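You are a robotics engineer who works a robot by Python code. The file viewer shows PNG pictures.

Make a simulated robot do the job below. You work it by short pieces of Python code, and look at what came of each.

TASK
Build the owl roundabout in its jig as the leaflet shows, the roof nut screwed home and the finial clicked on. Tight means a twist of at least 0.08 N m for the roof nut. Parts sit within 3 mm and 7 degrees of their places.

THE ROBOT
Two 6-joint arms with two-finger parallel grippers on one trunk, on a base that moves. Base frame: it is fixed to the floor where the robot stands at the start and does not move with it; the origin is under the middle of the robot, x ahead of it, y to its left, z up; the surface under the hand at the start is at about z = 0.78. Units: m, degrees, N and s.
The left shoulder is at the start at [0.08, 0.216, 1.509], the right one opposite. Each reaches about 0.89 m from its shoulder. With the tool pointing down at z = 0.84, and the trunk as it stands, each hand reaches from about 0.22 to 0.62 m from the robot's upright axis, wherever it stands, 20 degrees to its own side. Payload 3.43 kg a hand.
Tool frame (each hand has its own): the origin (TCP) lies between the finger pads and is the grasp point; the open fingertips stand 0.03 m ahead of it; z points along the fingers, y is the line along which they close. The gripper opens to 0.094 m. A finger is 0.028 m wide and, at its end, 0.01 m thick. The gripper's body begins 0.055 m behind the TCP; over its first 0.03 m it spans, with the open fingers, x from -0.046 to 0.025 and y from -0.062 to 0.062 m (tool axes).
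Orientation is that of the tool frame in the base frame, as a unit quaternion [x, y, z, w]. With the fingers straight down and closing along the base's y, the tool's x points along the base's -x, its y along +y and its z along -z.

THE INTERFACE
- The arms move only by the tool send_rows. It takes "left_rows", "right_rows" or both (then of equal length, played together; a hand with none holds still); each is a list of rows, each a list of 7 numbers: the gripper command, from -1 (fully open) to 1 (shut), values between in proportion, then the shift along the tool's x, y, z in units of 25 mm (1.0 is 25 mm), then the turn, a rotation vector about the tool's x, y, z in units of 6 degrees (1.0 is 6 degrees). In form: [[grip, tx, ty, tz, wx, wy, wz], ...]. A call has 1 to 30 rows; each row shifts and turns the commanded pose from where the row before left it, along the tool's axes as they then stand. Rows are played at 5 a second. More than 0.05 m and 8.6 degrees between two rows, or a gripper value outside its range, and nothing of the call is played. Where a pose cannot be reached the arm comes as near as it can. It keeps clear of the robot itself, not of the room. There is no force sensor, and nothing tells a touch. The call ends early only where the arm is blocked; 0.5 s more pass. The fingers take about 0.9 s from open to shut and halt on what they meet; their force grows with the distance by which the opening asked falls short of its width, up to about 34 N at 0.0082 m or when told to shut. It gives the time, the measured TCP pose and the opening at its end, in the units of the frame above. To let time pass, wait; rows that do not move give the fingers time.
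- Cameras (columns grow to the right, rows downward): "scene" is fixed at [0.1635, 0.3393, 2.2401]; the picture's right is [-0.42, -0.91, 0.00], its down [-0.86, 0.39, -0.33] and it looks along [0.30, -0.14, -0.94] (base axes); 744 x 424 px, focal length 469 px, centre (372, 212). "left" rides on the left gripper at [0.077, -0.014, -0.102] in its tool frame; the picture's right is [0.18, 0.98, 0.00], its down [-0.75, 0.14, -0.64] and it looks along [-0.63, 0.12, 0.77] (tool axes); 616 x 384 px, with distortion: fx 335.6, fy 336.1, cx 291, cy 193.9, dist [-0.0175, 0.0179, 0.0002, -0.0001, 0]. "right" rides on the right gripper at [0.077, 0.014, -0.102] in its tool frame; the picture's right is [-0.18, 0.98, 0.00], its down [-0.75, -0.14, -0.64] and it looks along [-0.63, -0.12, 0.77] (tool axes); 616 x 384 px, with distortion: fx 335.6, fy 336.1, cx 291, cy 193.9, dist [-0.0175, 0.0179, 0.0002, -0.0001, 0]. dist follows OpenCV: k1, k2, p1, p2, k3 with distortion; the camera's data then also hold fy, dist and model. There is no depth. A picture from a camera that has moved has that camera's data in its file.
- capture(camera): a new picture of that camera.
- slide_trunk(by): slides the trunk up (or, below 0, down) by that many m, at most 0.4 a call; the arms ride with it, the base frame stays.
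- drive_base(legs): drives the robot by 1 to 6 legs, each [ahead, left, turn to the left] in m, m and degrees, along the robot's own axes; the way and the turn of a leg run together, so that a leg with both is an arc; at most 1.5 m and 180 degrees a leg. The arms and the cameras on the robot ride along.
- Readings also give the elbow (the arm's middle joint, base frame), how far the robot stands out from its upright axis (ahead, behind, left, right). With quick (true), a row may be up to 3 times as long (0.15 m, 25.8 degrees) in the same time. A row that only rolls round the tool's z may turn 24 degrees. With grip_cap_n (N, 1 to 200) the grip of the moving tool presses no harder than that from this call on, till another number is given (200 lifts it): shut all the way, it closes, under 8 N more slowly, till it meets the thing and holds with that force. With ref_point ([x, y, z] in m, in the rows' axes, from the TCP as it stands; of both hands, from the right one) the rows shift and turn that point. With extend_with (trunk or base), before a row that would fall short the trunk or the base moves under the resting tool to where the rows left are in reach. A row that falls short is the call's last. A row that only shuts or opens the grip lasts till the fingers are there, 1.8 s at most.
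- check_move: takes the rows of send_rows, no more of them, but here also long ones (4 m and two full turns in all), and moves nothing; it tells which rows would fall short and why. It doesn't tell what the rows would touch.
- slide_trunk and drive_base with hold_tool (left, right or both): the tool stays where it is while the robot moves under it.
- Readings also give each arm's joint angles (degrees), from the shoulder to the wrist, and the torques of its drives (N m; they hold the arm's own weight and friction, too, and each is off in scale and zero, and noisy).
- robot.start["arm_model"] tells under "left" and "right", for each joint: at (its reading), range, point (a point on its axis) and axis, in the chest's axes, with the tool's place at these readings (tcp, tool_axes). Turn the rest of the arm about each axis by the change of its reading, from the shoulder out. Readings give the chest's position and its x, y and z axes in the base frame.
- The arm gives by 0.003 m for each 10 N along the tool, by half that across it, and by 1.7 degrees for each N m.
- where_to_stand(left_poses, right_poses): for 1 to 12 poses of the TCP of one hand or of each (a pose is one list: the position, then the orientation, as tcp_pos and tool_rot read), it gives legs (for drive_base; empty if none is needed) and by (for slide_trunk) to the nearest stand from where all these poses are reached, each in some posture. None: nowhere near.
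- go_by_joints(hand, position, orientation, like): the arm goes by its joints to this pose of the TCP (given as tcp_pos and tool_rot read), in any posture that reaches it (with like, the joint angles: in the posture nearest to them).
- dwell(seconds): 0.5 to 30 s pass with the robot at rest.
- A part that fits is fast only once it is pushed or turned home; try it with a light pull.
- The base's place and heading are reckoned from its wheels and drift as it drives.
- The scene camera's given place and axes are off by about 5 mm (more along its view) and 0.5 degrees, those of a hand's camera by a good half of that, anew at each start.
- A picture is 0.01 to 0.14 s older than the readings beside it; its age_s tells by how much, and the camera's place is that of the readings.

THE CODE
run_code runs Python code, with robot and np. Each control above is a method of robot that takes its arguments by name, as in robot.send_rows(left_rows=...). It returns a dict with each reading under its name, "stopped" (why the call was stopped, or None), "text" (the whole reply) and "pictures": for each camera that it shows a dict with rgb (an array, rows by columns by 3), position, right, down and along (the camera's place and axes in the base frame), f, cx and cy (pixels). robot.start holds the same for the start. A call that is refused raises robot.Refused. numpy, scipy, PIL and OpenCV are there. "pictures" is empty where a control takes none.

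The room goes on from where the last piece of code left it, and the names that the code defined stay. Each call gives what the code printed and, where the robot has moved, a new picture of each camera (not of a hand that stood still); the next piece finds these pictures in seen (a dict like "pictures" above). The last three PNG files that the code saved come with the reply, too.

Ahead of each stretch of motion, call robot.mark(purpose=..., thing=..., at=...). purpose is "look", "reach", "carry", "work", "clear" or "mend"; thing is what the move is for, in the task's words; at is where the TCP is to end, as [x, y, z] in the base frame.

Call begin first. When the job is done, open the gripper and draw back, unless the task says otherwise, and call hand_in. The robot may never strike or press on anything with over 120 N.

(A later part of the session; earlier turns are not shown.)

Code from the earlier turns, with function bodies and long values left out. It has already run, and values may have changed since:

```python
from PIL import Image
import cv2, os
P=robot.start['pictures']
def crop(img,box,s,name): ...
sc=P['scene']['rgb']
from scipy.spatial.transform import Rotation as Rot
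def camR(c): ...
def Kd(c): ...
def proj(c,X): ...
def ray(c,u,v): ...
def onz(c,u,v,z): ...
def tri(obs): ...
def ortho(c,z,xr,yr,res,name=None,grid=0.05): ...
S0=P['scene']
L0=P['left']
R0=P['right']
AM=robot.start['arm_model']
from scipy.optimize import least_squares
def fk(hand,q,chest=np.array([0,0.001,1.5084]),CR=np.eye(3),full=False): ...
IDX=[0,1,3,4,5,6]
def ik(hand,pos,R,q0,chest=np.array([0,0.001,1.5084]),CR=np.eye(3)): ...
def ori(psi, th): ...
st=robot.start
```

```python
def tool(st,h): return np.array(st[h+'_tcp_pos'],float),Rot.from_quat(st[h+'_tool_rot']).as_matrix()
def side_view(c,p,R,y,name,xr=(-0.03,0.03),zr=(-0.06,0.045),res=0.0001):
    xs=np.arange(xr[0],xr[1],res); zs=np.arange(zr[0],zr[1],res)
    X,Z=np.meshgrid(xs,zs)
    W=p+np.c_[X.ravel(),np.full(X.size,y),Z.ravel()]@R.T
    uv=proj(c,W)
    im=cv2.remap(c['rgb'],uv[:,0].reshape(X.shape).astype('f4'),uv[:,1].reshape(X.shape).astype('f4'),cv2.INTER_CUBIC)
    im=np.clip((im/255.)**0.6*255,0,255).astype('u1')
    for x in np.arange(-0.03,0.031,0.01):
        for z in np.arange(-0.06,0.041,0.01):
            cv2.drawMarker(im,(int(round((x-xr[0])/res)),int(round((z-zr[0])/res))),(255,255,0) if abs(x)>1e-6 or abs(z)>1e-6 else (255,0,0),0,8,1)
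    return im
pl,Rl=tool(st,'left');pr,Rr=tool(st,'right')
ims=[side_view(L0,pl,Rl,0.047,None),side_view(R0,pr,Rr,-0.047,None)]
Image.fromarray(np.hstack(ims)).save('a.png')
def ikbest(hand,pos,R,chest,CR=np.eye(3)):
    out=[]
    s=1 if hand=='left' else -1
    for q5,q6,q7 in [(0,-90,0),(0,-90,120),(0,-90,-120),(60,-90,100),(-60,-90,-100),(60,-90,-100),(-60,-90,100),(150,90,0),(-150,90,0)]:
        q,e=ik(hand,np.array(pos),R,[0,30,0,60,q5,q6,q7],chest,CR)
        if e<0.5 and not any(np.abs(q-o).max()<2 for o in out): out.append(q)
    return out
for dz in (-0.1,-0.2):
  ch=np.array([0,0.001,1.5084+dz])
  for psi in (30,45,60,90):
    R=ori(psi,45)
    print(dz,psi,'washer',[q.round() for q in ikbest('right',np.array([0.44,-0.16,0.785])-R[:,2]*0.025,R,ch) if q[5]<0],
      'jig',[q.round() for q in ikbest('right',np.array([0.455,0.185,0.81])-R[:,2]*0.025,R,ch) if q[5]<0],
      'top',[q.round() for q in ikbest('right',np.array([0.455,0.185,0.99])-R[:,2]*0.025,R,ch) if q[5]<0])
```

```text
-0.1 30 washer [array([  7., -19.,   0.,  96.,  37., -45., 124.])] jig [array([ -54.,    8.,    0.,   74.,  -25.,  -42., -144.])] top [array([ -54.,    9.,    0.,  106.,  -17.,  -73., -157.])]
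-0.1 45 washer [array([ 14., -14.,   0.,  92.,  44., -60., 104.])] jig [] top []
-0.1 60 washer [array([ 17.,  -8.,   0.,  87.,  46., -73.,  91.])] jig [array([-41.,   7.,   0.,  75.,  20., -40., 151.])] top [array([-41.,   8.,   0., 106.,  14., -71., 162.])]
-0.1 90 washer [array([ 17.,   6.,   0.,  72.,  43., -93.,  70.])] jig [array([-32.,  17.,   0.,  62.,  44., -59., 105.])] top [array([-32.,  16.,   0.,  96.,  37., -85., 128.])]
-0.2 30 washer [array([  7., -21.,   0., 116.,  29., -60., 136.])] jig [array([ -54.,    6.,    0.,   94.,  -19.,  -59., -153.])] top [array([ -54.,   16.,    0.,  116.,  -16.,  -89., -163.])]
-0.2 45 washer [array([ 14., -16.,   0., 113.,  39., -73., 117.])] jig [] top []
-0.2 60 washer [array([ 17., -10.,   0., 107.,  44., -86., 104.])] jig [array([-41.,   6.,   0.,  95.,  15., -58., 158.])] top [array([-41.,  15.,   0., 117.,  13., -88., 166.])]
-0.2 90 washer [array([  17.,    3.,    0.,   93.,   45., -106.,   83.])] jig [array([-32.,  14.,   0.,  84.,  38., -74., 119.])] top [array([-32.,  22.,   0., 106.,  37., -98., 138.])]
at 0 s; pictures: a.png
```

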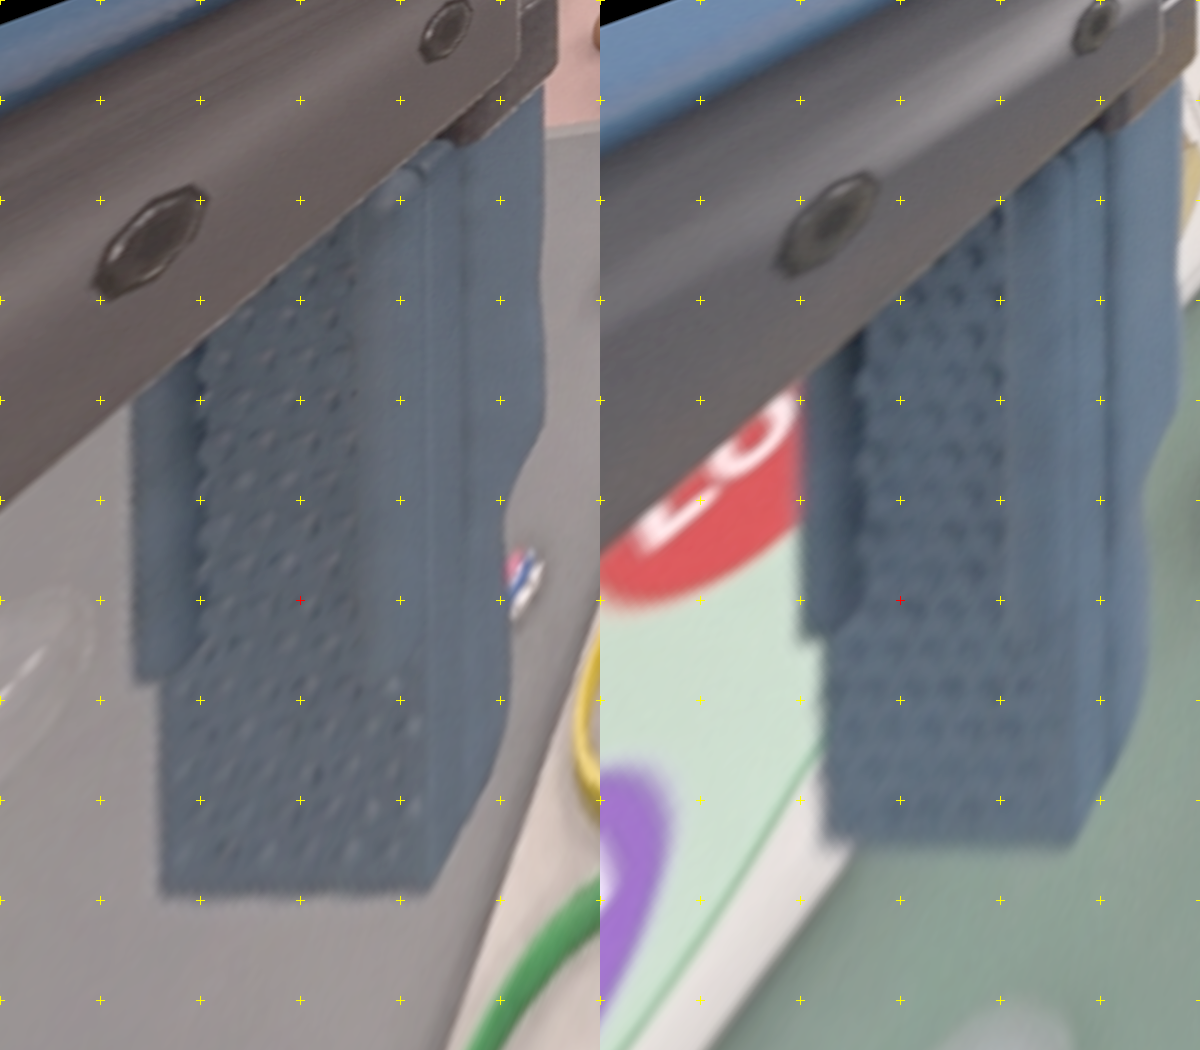

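```python
from scipy.spatial.transform import Slerp
cur=dict(st)
def upd(r):
    global cur
    cur={**cur,**{k:v for k,v in r.items() if k!='pictures'}}
    return r
def g_of(op): return float(np.clip(1-2*op/0.094,-1,1))
GR={'left':-1.,'right':-1.}
CMD={h:tool(st,h) for h in('left','right')}
def path(h,wps,n=None,v=0.04,w=7.5,start=None,ease=True):
    # wps: list of (pos,R[,grip]); returns list of poses, evenly timed with soft start/stop
    p0,R0_=start if start else CMD[h]
    P_=[p0];R_=[R0_];G=[GR[h]]
    for wp in wps:
        P_.append(np.array(wp[0],float));R_.append(wp[1] if wp[1] is not None else R_[-1]);G.append(wp[2] if len(wp)>2 else G[-1])
    cost=[max(np.linalg.norm(P_[i+1]-P_[i])/v,np.degrees(Rot.from_matrix(R_[i].T@R_[i+1]).magnitude())/w,1e-3) for i in range(len(wps))]
    s=np.r_[0,np.cumsum(cost)]
    need=int(np.ceil(s[-1]))+(1 if ease and s[-1]>2 else 0)
    if n is None: n=max(need,1)
    wt=np.ones(n)
    if ease and n>3: wt[0]=wt[-1]=0.5
    t=np.minimum(np.cumsum(wt)/wt.sum()*s[-1],s[-1])
    sl=Slerp(s,Rot.from_matrix(np.array(R_)))
    P_=np.array(P_)
    return [(np.array([np.interp(x,s,P_[:,k]) for k in range(3)]),sl(x).as_matrix(),float(np.interp(x,s,G))) for x in t]
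def torows(h,poses,start=None):
    p,R=start if start else CMD[h];rows=[]
    for q,Q,g in poses:
        rows.append([g]+list(R.T@(q-p)/0.025)+list(np.degrees(Rot.from_matrix(R.T@Q).as_rotvec())/6));p,R=q,Q
    return [[float(x) for x in r] for r in rows]
def show(r=None):
    r=r or cur
    for h in('left','right'):
        p,R=tool(r,h);pc,Rc=CMD[h]
        print(h,'tcp',p,'err mm',((p-pc)*1000).round(1),'deg',np.degrees(Rot.from_matrix(R@Rc.T).as_rotvec()).round(2),'open',r[h+'_opening'],'q',r[h+'_joint angles'],'tau',r[h+'_joint torques'])
    print('t',r['t'],'stopped',r['stopped'],'chest',r['chest position'],'base',r['robot x, y, heading'])
def play(PL,check=False,quiet=False,**kw):
    n=max(len(v) for v in PL.values())
    PL={h:v+[v[-1]]*(n-len(v)) for h,v in PL.items()}
    if check:
        rows={h+'_rows':torows(h,v[::-1][::int(np.ceil(n/30))][::-1]) for h,v in PL.items()}
        print(n,'rows:',robot.check_move(**rows)['text']);return
    for i in range(0,n,30):
        rows={h+'_rows':torows(h,v[i:i+30]) for h,v in PL.items()}
        r=upd(robot.send_rows(**rows,**kw))
        for h,v in PL.items():
            q,Q,g=v[i:i+30][-1];CMD[h]=(q,Q);GR[h]=g
        if r['stopped']:
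            print(r['text']);break
    if not quiet: show()
    return r
def move(left=None,right=None,check=False,v=0.04,w=7.5,quiet=False,**kw):
    W={h:x for h,x in(('left',left),('right',right)) if x}
    n=max(len(path(h,x,v=v,w=w)) for h,x in W.items())
    return play({h:path(h,x,n=n,v=v,w=w) for h,x in W.items()},check=check,quiet=quiet,**kw)
def sync(*hs):
    for h in hs or('left','right'): CMD[h]=tool(cur,h)
# camera mounts (nominal) in tool frame
MNT={}
for h,c in(('left',L0),('right',R0)):
    p,R=tool(st,h);MNT[h]=(R.T@(c['position']-p),camR(c)@R);print(MNT[h])
def vcam(h,p,R,M=None):
    t,C=(M or MNT)[h];c=dict(L0);c['position']=p+R@t;A=C@R.T;c['right'],c['down'],c['along']=A;return c
def preview(h,p,R):
    c=vcam(h,np.array(p),R)
    U,V=np.meshgrid(np.arange(616),np.arange(384))
    d=np.stack([(U-291)/335.6,(V-193.9)/336.1,np.ones(U.shape)],-1)@camR(c)
    n=np.array([-0.84,0.12,0.53]);c0=np.array([0.76,0.138,0.78])
    t1=((c0-c['position'])@n)/(d@n);t2=(0.78-c['position'][2])/d[...,2]
    t=np.where((t1>0)&((t1<t2)|(t2<0)),t1,t2)
    uv=proj(S0,(c['position']+d*t[...,None]).reshape(-1,3))
    im=cv2.remap(S0['rgb'],uv[:,0].reshape(U.shape).astype('f4'),uv[:,1].reshape(U.shape).astype('f4'),cv2.INTER_LINEAR)
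    polyL=np.array([(0,384),(10,280),(35,215),(125,125),(170,93),(188,96),(188,150),(160,232),(410,265),(385,185),(403,137),(425,138),(505,268),(560,365),(560,384)])
    if h=='right': polyL=np.c_[582-polyL[:,0],polyL[:,1]]
    cv2.fillPoly(im,[polyL.astype('i4')],(20,30,60));return im
ims=[preview('left',p,ori(ps,th)) for p,ps,th in [((0.66,0.20,1.10),170,-40),((0.66,0.16,1.10),172,-45),((0.62,0.28,1.08),160,-35),((0.56,0.33,1.08),155,-25)]]
Image.fromarray(np.vstack([np.hstack(ims[:2]),np.hstack(ims[2:])])).save('a.png')
```

```text
(array([ 0.0773, -0.0161, -0.1015]), array([[ 0.1846,  0.9828, -0.0004],
       [-0.7542,  0.1414, -0.6413],
       [-0.6301,  0.1186,  0.7674]]))
(array([ 0.0777,  0.0137, -0.1011]), array([[-0.1845,  0.9828,  0.0001],
       [-0.7532, -0.1414, -0.6424],
       [-0.6314, -0.1186,  0.7664]]))
at 0 s; pictures: a.png
```

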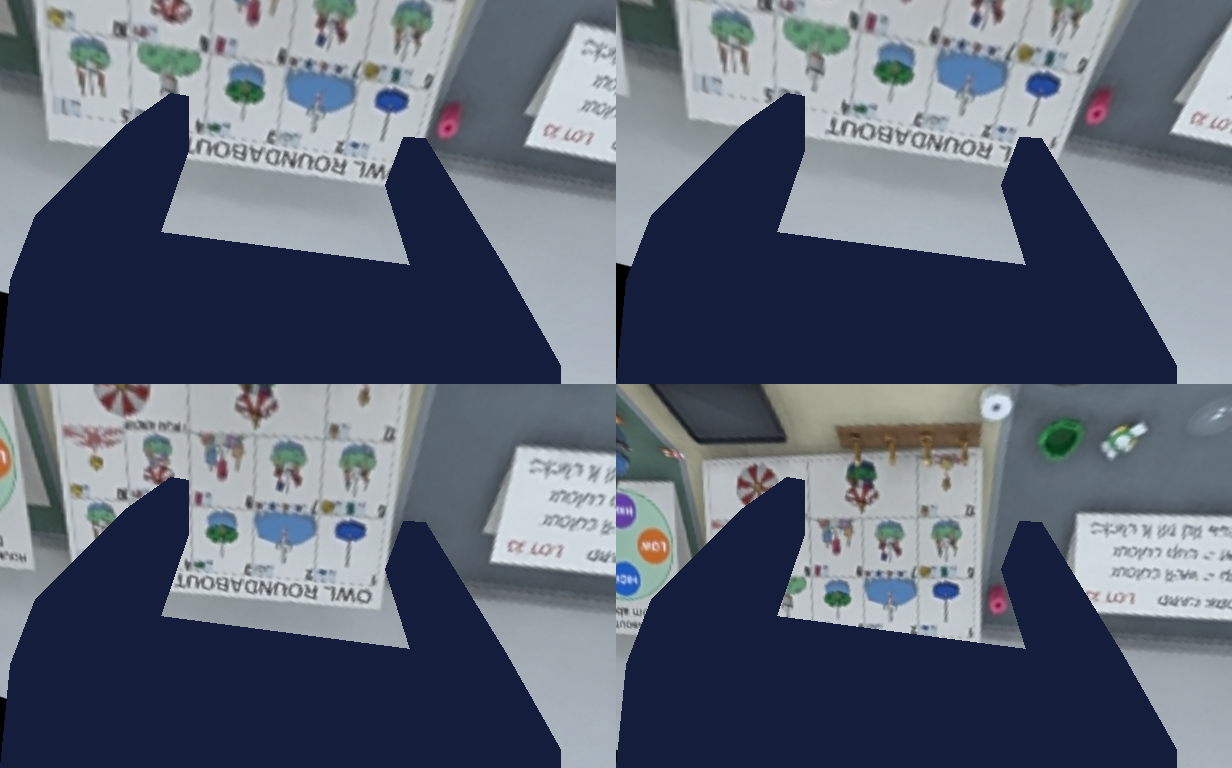

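```python
def cap(cam,n=4):
    cs=[robot.capture(camera=cam)['pictures'][cam] for i in range(n)]
    c=dict(cs[-1]);c['rgb']=np.mean([x['rgb'].astype(float) for x in cs],0).round().astype('u1')
    return c
S0=cap('scene',6);L0b=cap('left');R0b=cap('right')
print(L0b['position'],R0b['position'],L0b['along'],R0b['along'])
robot.mark(purpose='reach',thing='washer (stand before the jig)',at=[0.62,0.145,1.025])
r=upd(robot.drive_base(legs=[[0.072,0.365,-10.1]]));print(r['text']);sync()
```

```text
[0.4016 0.406  1.17  ] [ 0.4671 -0.1042  1.1265] [ 0.6301  0.1186 -0.7674] [ 0.6314 -0.1186 -0.7664]
t: 2.7
left_tcp_pos: [0.6511, 0.6854, 1.0706]
left_tool_rot: [0.093, 0.996, 0.001, 0.0]
left_opening: 0.0937
left_joint angles: [27.3, 17.6, 0.0, 97.3, 0.0, -114.9, -27.3]
left_joint torques: [1.06, 14.42, -1.0, 6.32, -0.26, -0.01, -0.15]
left_elbow: [0.3614, 0.6011, 1.1762]
right_tcp_pos: [0.6155, 0.1423, 1.0262]
right_tool_rot: [0.093, 0.996, 0.0, -0.001]
right_opening: 0.094
right_joint angles: [-11.9, 20.0, 0.0, 85.7, 0.0, -105.7, 11.9]
right_joint torques: [-1.55, 14.57, -0.49, 7.25, 0.18, 0.08, -0.14]
right_elbow: [0.299, 0.1372, 1.1804]
trunk travel left (down, up): [-0.84, 0.0]
robot x, y, heading: [0.1043, 0.3617, -10.9]
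stands out: [0.59, 0.377, 0.481, 0.323]
chest position: [0.1022, 0.3578, 1.508]
chest axes: [[0.9827, -0.1854, 0.0004], [0.1854, 0.9827, 0.0024], [-0.0009, -0.0023, 1.0]]
at 3 s; pictures: scene, right, left
```

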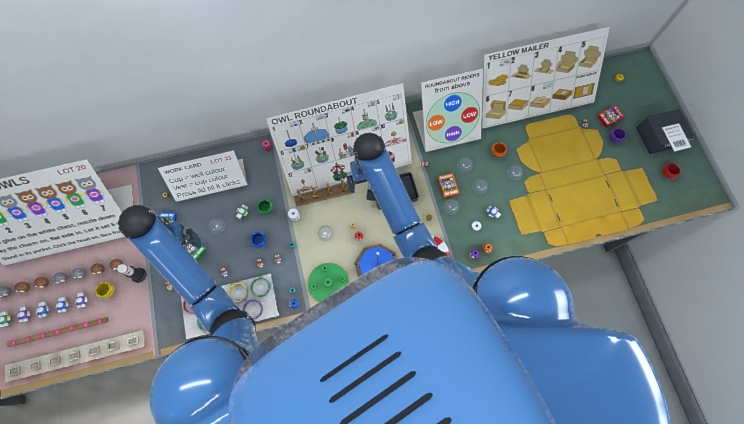

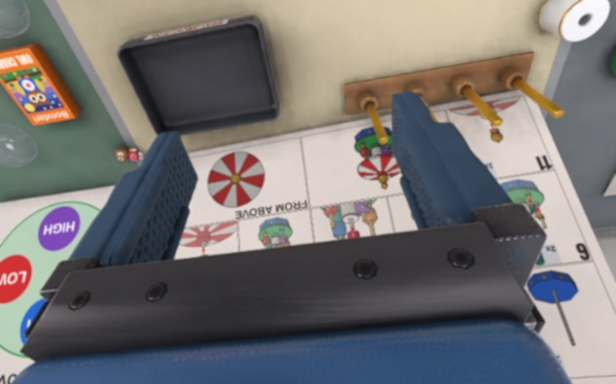

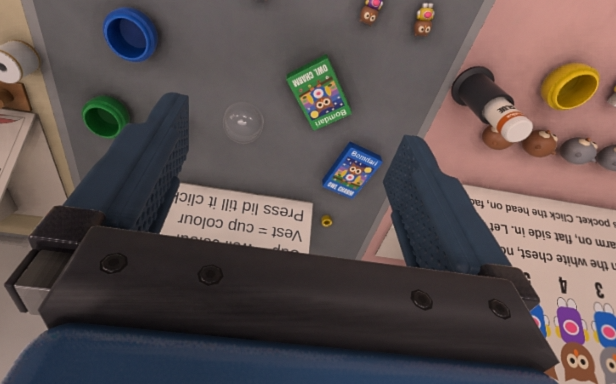

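```python
LOG={}
def snap(name,cams=('left','right'),n=4):
    for cam in cams:
        c=cap(cam,n); c['st']={k:v for k,v in cur.items() if k not in('text','arm_model','pictures')}; c['cam']=cam
        LOG[name+cam[0].upper()]=c
for k,c in(('0L',L0b),('0R',R0b),('0S',S0)):
    c['st']={k:v for k,v in st.items() if k not in('text','arm_model','pictures')};c['cam']={'L':'left','R':'right','S':'scene'}[k[1]];LOG[k]=c
snap('1',('left','right','scene'))
def flip(c): return c['rgb'][::-1,::-1].copy()
crop(flip(LOG['1R']),(0,40,450,384),3.2,'a.png')
crop(LOG['1S']['rgb'],(275,205,415,315),9,'c.png')
ims=[preview('right',p,ori(ps,th)) for p,ps,th in [((0.68,0.10,1.06),168,-42),((0.69,0.12,1.06),166,-45),((0.66,0.12,1.05),166,-42),((0.70,0.12,1.05),168,-50)]]
Image.fromarray(np.vstack([np.hstack(ims[:2]),np.hstack(ims[2:])])).save('b.png')
```

```text
at 3 s; pictures: a.png, c.png, b.png
```

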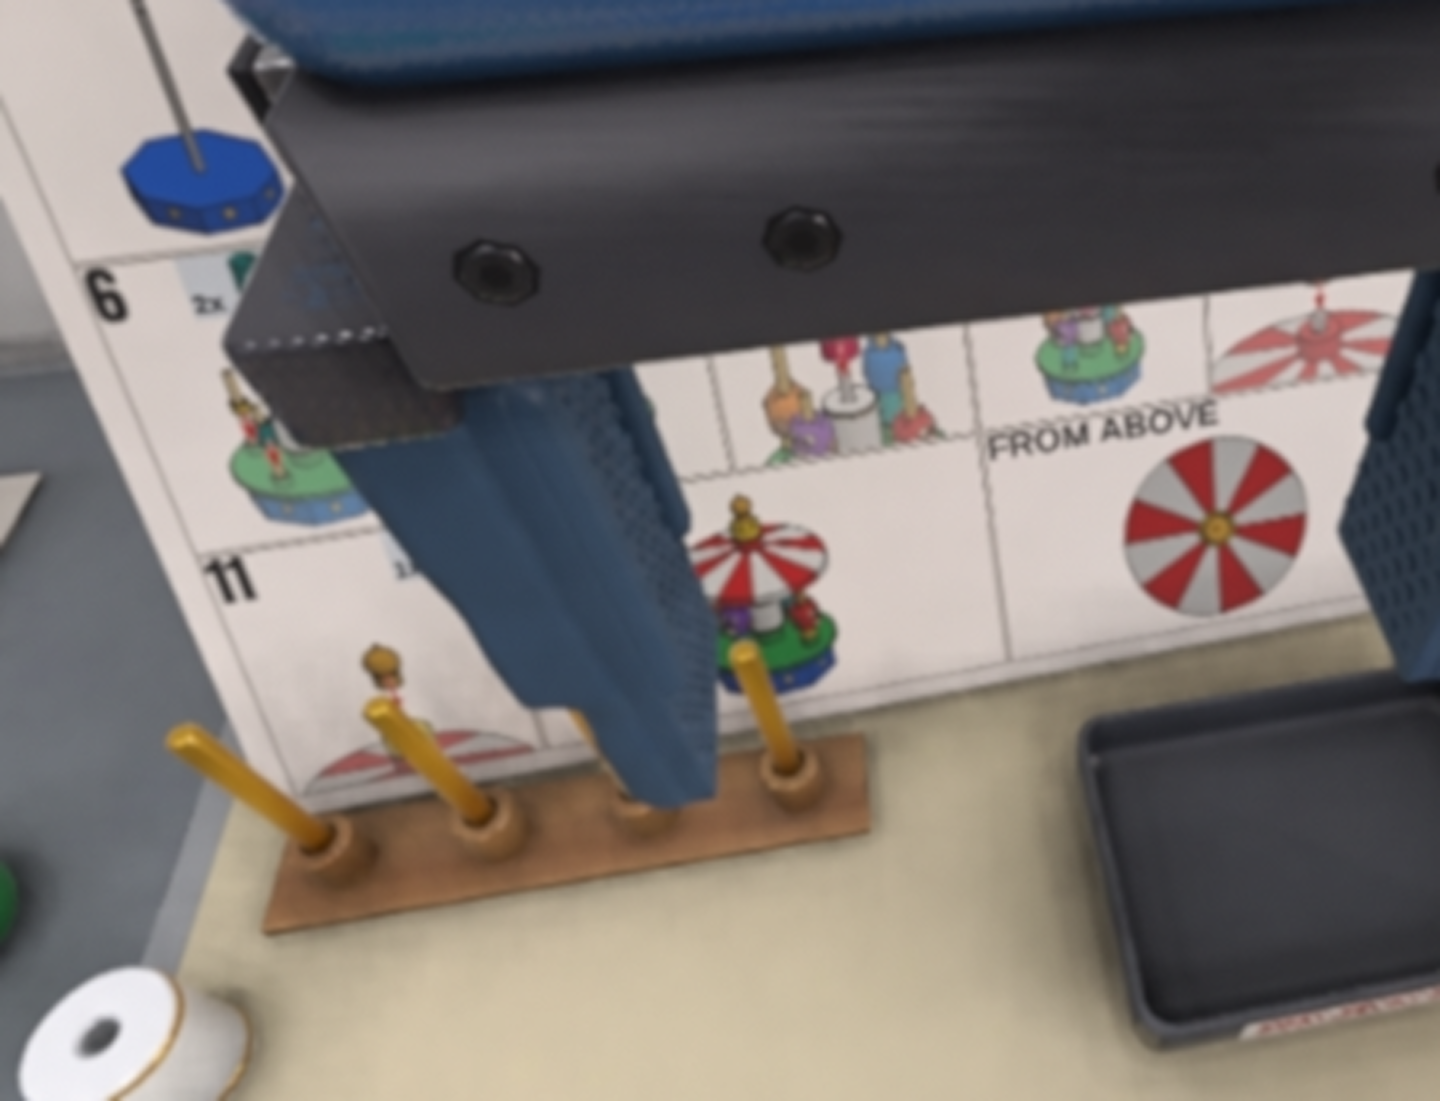

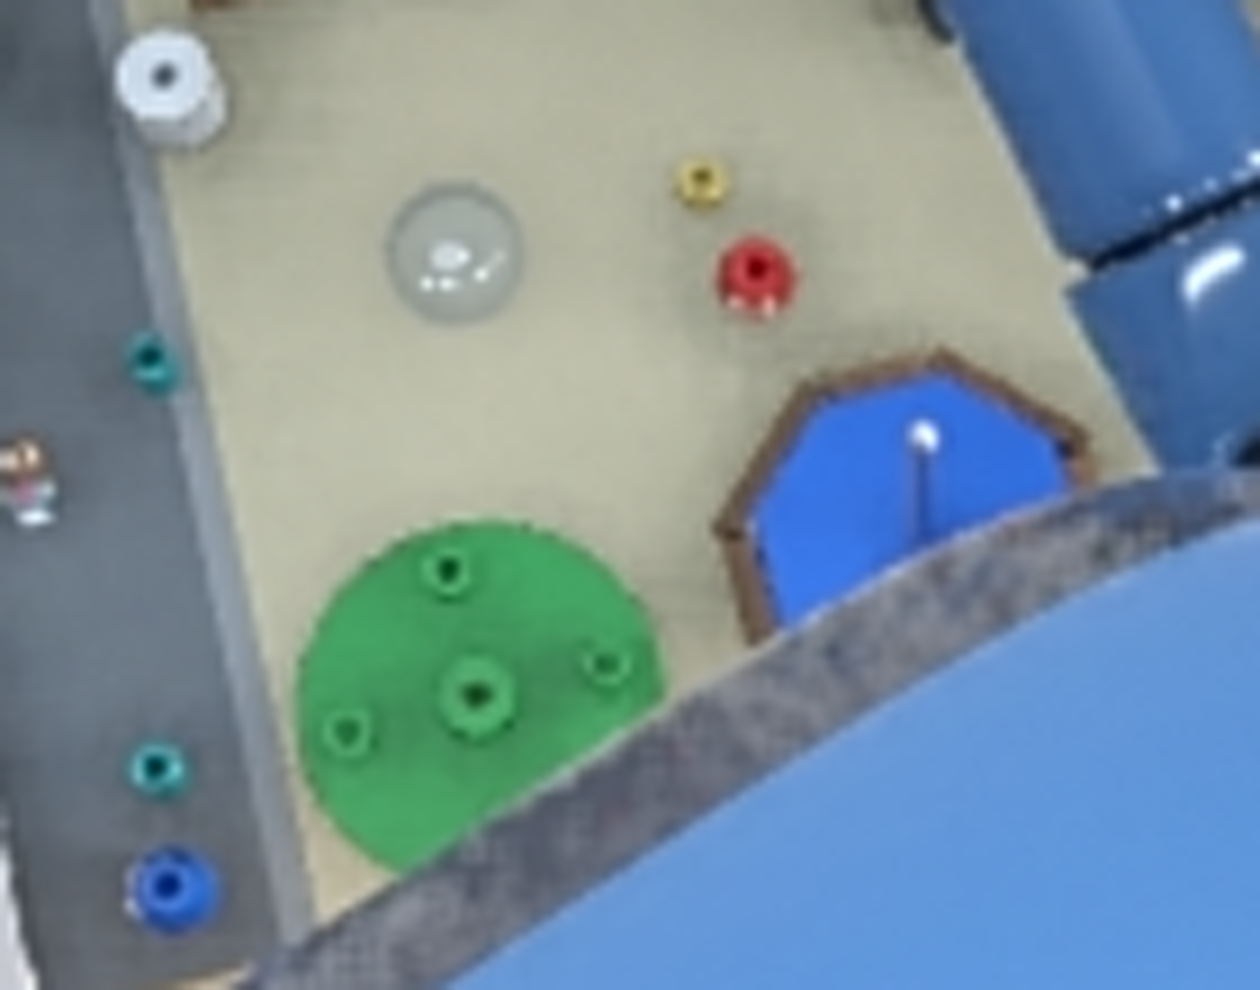

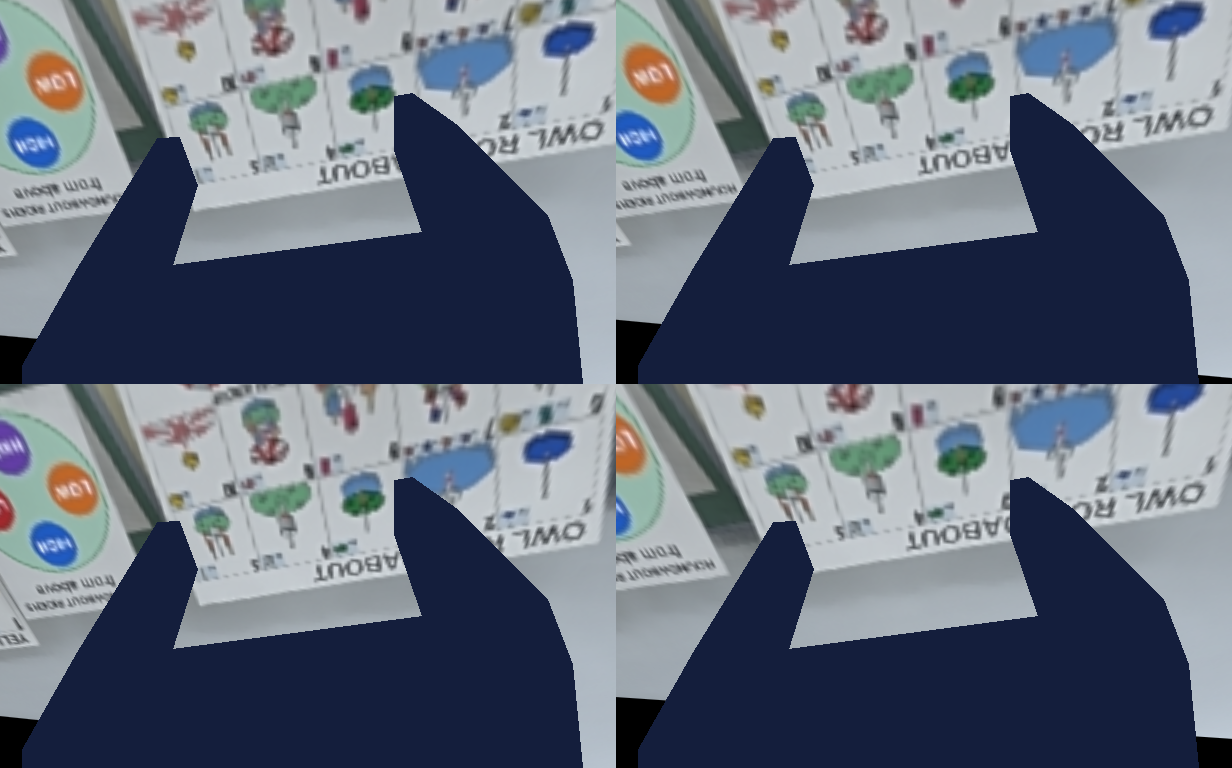

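```python
robot.mark(purpose='look',thing='leaflet',at=[0.68,0.11,1.055])
move(right=[((0.68,0.11,1.055),ori(170,-42))])
snap('2',('right',),6)
f=flip(LOG['2R'])
crop(f,(0,150,300,384),5,'a.png');crop(f,(220,150,520,384),5,'b.png')
```

```text
left tcp [0.6522 0.6883 1.0692] err mm [ 1.1  2.9 -1.4] deg [-0.11  0.01  0.  ] open 0.0937 q [27.3, 17.6, 0.0, 97.2, 0.0, -114.9, -27.3] tau [0.83, 14.96, -1.31, 6.12, -0.09, -0.17, -0.11]
right tcp [0.6823 0.1141 1.0561] err mm [2.3 4.1 1.1] deg [-0.25  0.28 -0.18] open 0.094 q [-11.2, 8.4, 0.0, 97.8, -8.0, -65.1, 11.3] tau [-1.43, 12.09, -0.2, 7.43, -0.25, 0.89, -0.05]
t 4.5 stopped None chest [0.1042, 0.3621, 1.5086] base [0.1044, 0.3621, -10.9]
at 4 s; pictures: scene, right, left, a.png, b.png
```

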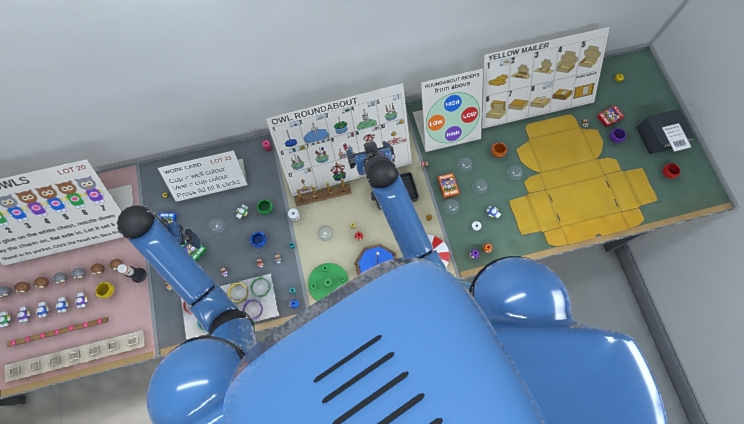

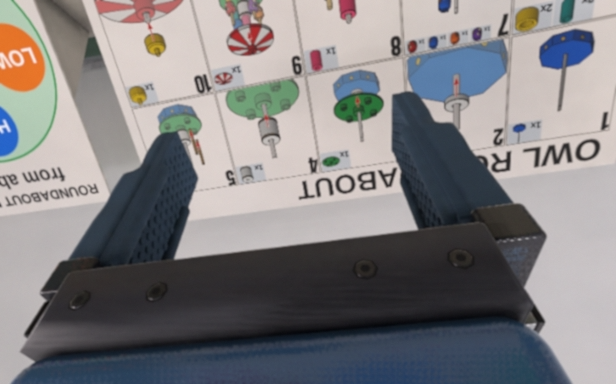

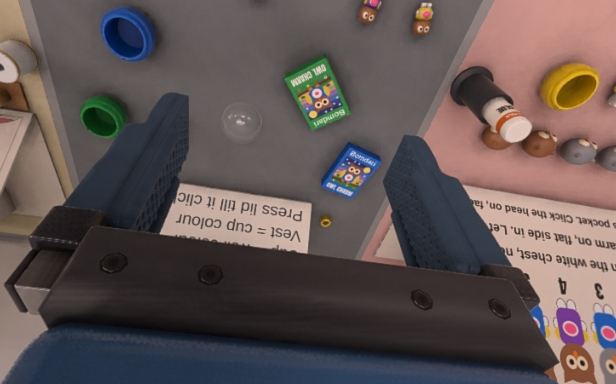

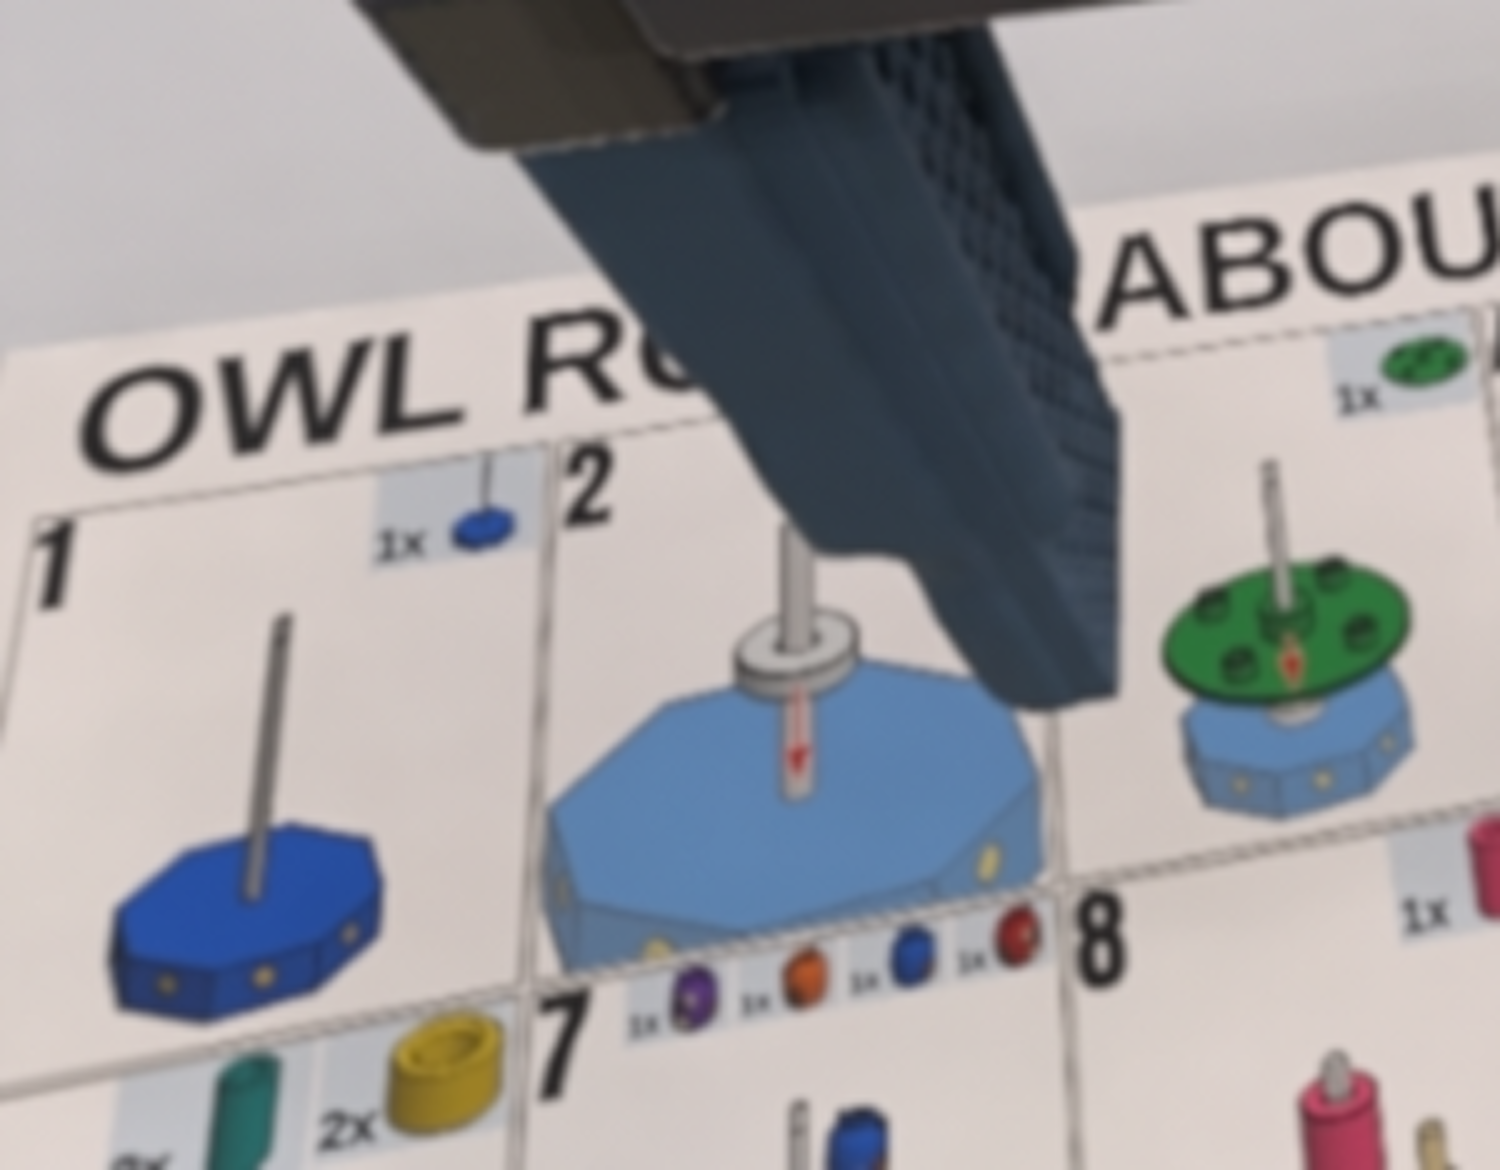

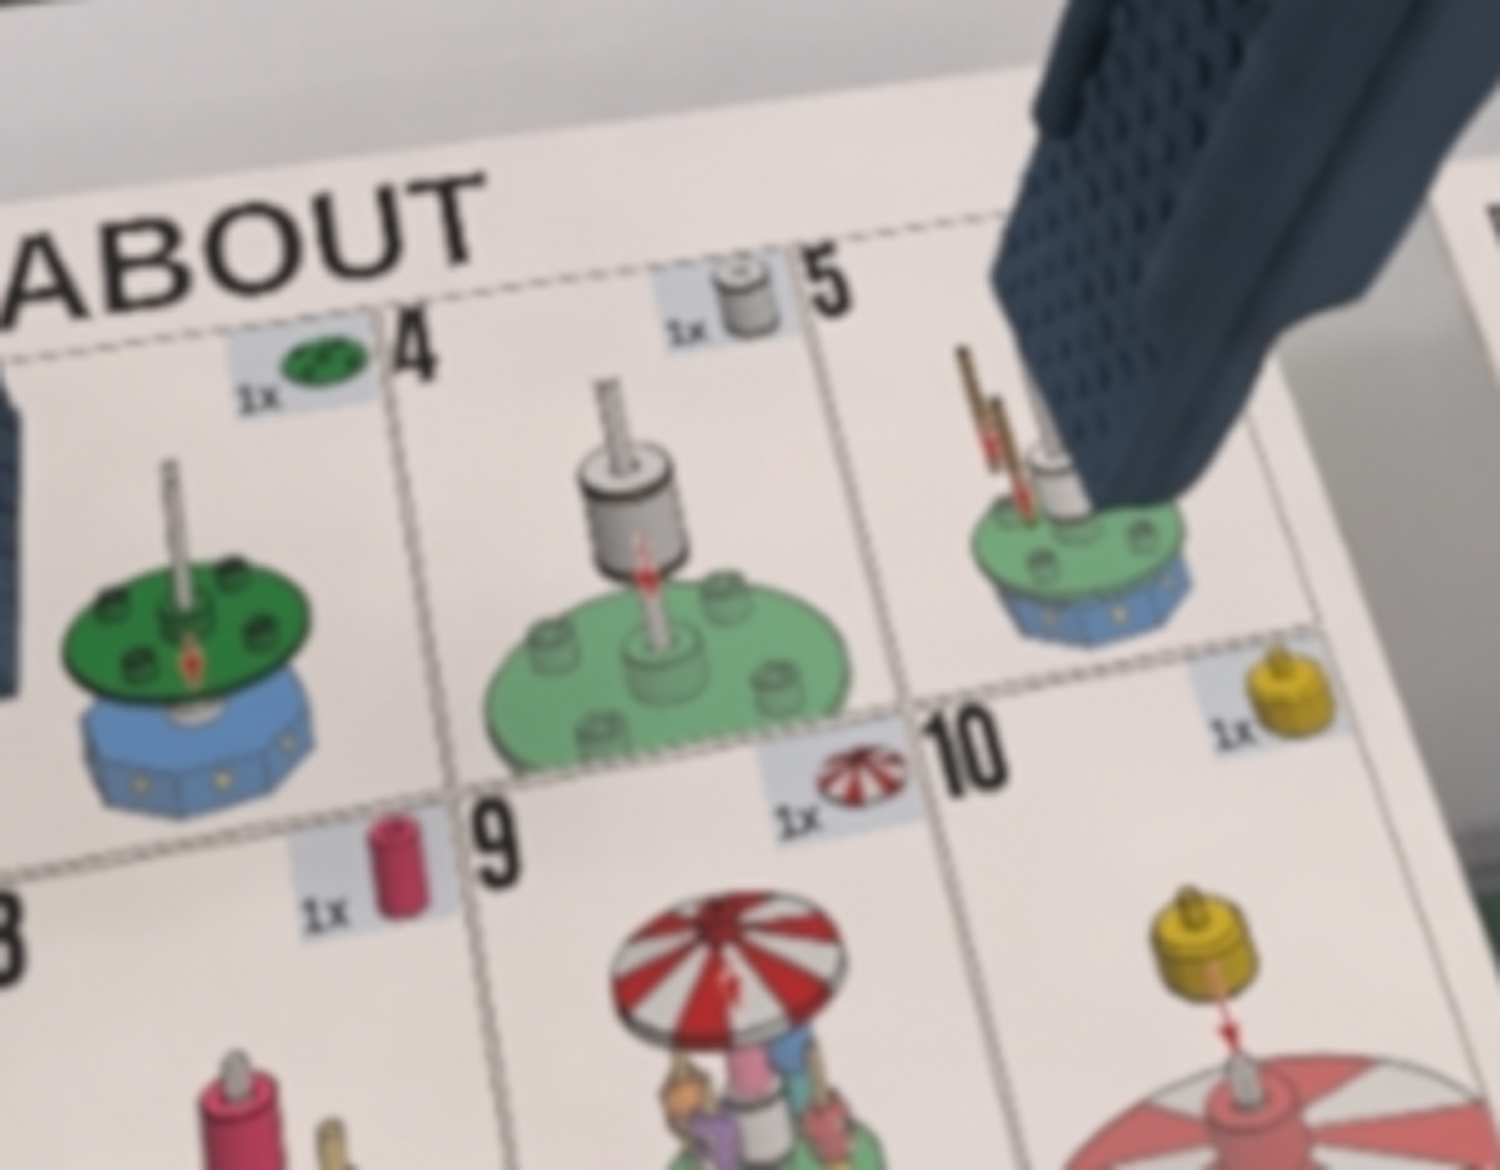

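```python
sync()
def zoom(img,cx,cy,r=20,s=15,gam=1.0,ticks=5,marks=None):
    if isinstance(img,dict): img=img['rgb']
    cx,cy=int(round(cx)),int(round(cy))
    n=2*r*s
    xs=(np.arange(n)/s+cx-r).astype('f4');ys=(np.arange(n)/s+cy-r).astype('f4')
    X,Y=np.meshgrid(xs,ys)
    im=cv2.remap(img,X,Y,cv2.INTER_CUBIC)
    im=np.clip((im/255.)**gam*255,0,255).astype('u1')
    for u in range(cx-r,cx+r):
        if u%ticks==0:
            x=(u-cx+r)*s;cv2.line(im,(x,0),(x,6),(255,255,0),1)
            if u%(2*ticks)==0: cv2.putText(im,str(u),(x-12,18),0,0.4,(255,255,0),1)
            for v in range(cy-r,cy+r):
                if v%ticks==0: cv2.circle(im,(x,(v-cy+r)*s),1,(255,255,0),-1)
    for v in range(cy-r,cy+r):
        if v%ticks==0:
            y=(v-cy+r)*s;cv2.line(im,(0,y),(6,y),(255,255,0),1)
            if v%(2*ticks)==0: cv2.putText(im,str(v),(8,y+4),0,0.4,(255,255,0),1)
    if marks is not None:
        for m in marks:
            m=np.atleast_2d(m)
            q=((m-[cx-r,cy-r])*s)
            if len(m)<=4:
                for a in q: cv2.drawMarker(im,tuple(int(round(t)) for t in a),(255,0,255),0,12,1)
            else: cv2.polylines(im,[(q*16).round().astype('i4')],False,(0,255,255),1,cv2.LINE_AA,4)
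    return im
def sheet(ims,name,cols=3):
    while len(ims)%cols: ims.append(np.zeros_like(ims[0]))
    Image.fromarray(np.vstack([np.hstack(ims[i:i+cols]) for i in range(0,len(ims),cols)])).save(name)
sheet([zoom(LOG['1R'],180,155,35,8,.6),zoom(LOG['2R'],180,155,35,8,.6),zoom(LOG['1R'],402,120,35,8,.6),zoom(LOG['2R'],402,120,35,8,.6)],'a.png',2)
sheet([zoom(LOG['0L'],180,122,35,8,.5),zoom(LOG['1L'],180,122,35,8,.5),zoom(LOG['0L'],400,160,35,8,.5),zoom(LOG['1L'],400,160,35,8,.5)],'b.png',2)
for k in LOG:
    c=LOG[k]
    if c['cam']!='scene':
        p,R=tool(c['st'],c['cam']);print(k,R.T@(c['position']-p),(camR(c)@R).ravel())
```

```text
0L [ 0.0773 -0.0161 -0.1015] [ 0.1846  0.9828 -0.0004 -0.7542  0.1414 -0.6413 -0.6301  0.1186  0.7674]
0R [ 0.0777  0.0137 -0.1011] [-0.1845  0.9828  0.0001 -0.7532 -0.1414 -0.6424 -0.6314 -0.1186  0.7664]
1L [ 0.0786 -0.0152 -0.1006] [ 0.1835  0.983   0.0012 -0.7536  0.1414 -0.6421 -0.6313  0.1169  0.7667]
1R [ 0.0769  0.0146 -0.1012] [-0.1842  0.9829 -0.0026 -0.7515 -0.1426 -0.6441 -0.6335 -0.1166  0.765 ]
2R [ 0.0763  0.014  -0.1019] [-0.185   0.9828 -0.0012 -0.7526 -0.1424 -0.643  -0.632  -0.1181  0.7659]
at 4 s; pictures: a.png, b.png
```

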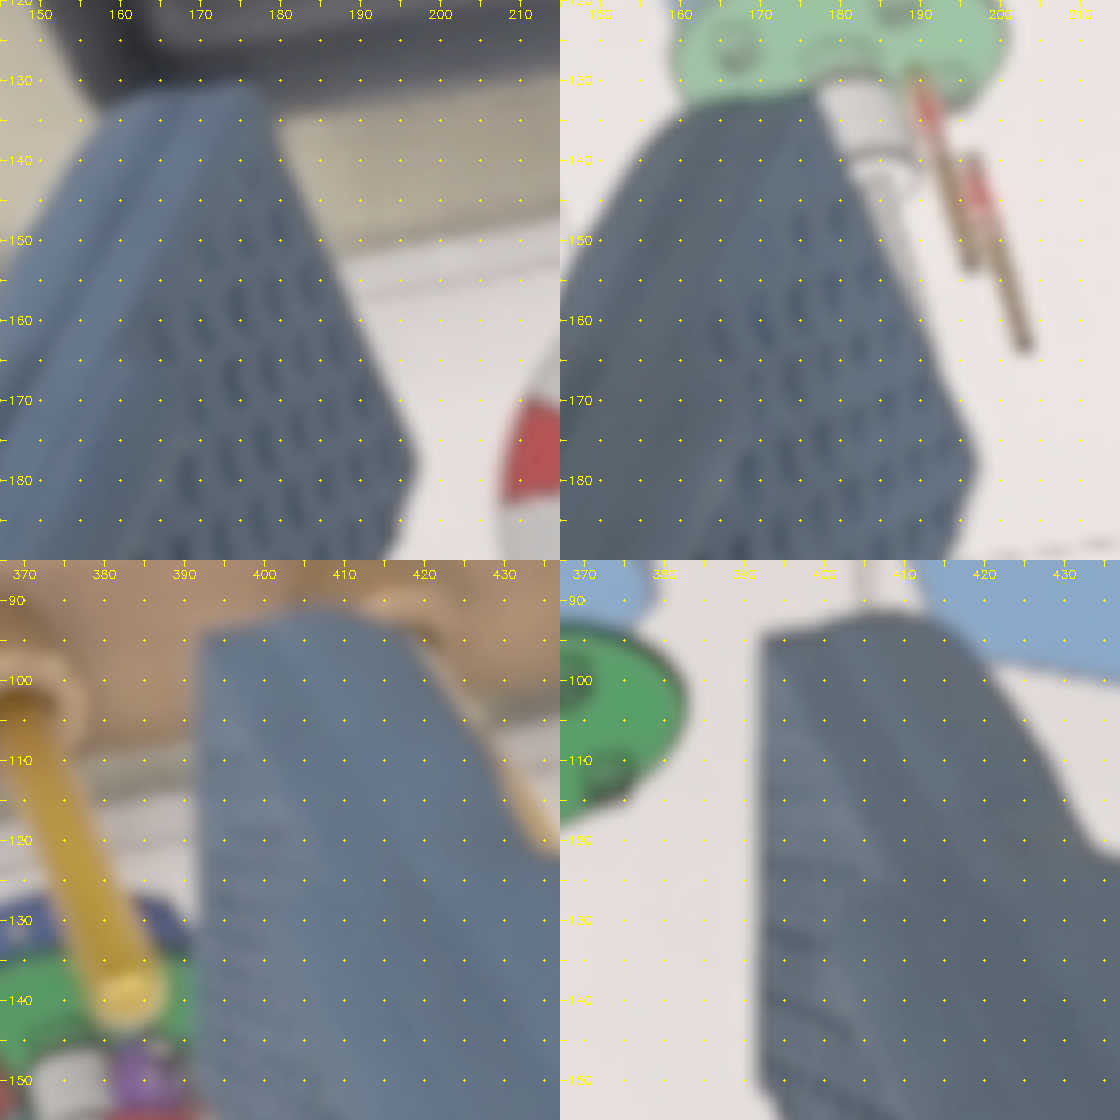

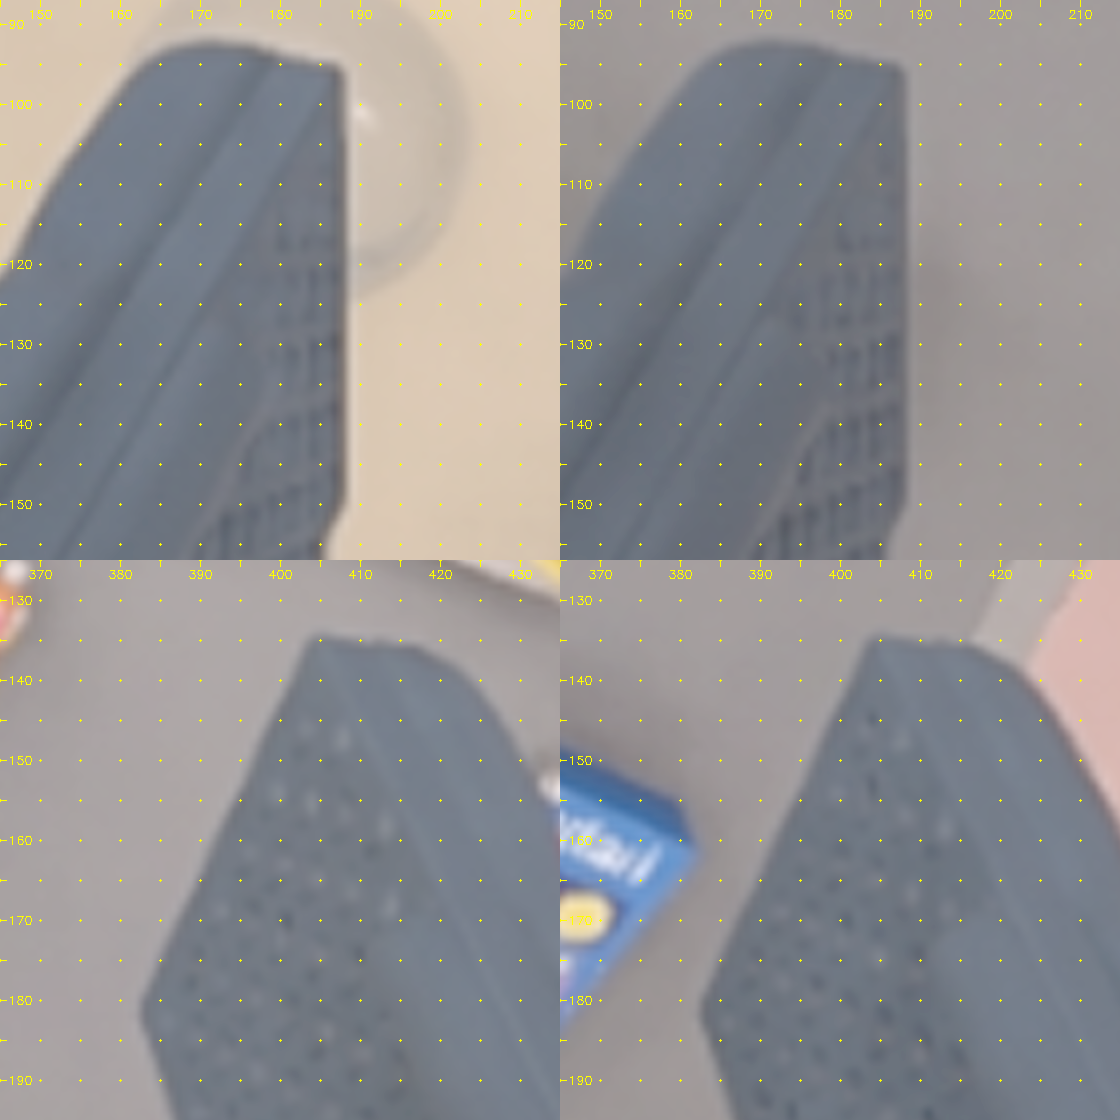

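```python
def nomM(h):
    s=1 if h=='left' else -1
    C=np.array([[0.1846*s,0.9828,0],[-0.7535,0.1415*s,-0.642],[-0.631,0.1185*s,0.7667]])
    U,_,Vt=np.linalg.svd(C);return np.array([0.077,-0.014*s,-0.102]),U@Vt
NOM={h:nomM(h) for h in('left','right')}
def mount(h,d):
    t,C=NOM[h];return t+np.array(d[:3])/1000,C@Rot.from_rotvec(np.radians(d[3:6])).as_matrix().T
def tcam(h,d): return vcam(h,np.zeros(3),np.eye(3),{h:mount(h,d)})
FO={'right':[((1,-1),(176.7,130.8)),((-1,-1),(198,178.3)),((1,1),(391.8,94)),((-1,1),(391.6,150.8))],
    'left':[((1,-1),(188,95.2)),((-1,-1),(188.2,149.8)),((1,1),(403.8,134.2)),((-1,1),(382.1,181.2))]}
sheet([zoom(LOG['2R'],u,v,18,10,.5) for u,v in[(78,299),(155,291),(365,269),(460,258)]]+[zoom(LOG['1L'],u,v,18,10,.5) for u,v in[(113,263),(210,274),(421,299),(499,309)]],'a.png',4)
def fres(h,d,hw,zt,op):
    c=tcam(h,d)
    return np.concatenate([proj(c,[sx*hw,sy*op/2,zt])[0]-uv for (sx,sy),uv in FO[h]])
for h in FO: print(h,fres(h,np.zeros(6),0.014,0.03,0.094))
def f(x):
    return np.r_[fres('left',x[:6],x[12]/1000,0.03,x[13]/1000)/.4,fres('right',x[6:12],x[12]/1000,0.03,x[13]/1000)/.4,x[:3]/2.5,x[3:6]/.3,x[6:9]/2.5,x[9:12]/.3,(x[12]-14)/.5,(x[13]-94)/.5]
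s=least_squares(f,np.r_[np.zeros(12),14,94]);print(s.x,s.fun[:16]*.4,np.sqrt(np.diag(np.linalg.inv(s.jac.T@s.jac))))
DM={'left':s.x[:6],'right':s.x[6:12]}
```

```text
right [ 5.0923 -1.7147  5.771   0.3336  6.777  -2.6542  5.9777 -2.0913]
left [-4.6041 -3.8674 -3.7993 -1.0971 -3.6162 -5.1062 -3.8848 -2.5648]
[ 0.9367 -1.6631  0.8543  0.2884 -0.102  -0.2698 -0.1068  2.9079 -0.1738  0.2194  0.1748 -0.2676 13.575  94.0397] [ 0.049  -0.1731  0.0559  0.4007  0.0643 -0.3544 -0.2081  0.1548 -0.167  -0.1168  0.0722  0.3312  0.1989  0.6023 -0.0836 -0.8662] [0.7386 0.7699 0.7751 0.2381 0.2696 0.1526 0.7411 0.7719 0.7792 0.2391 0.2699 0.1517 0.0994 0.4508]
at 4 s; pictures: a.png
```

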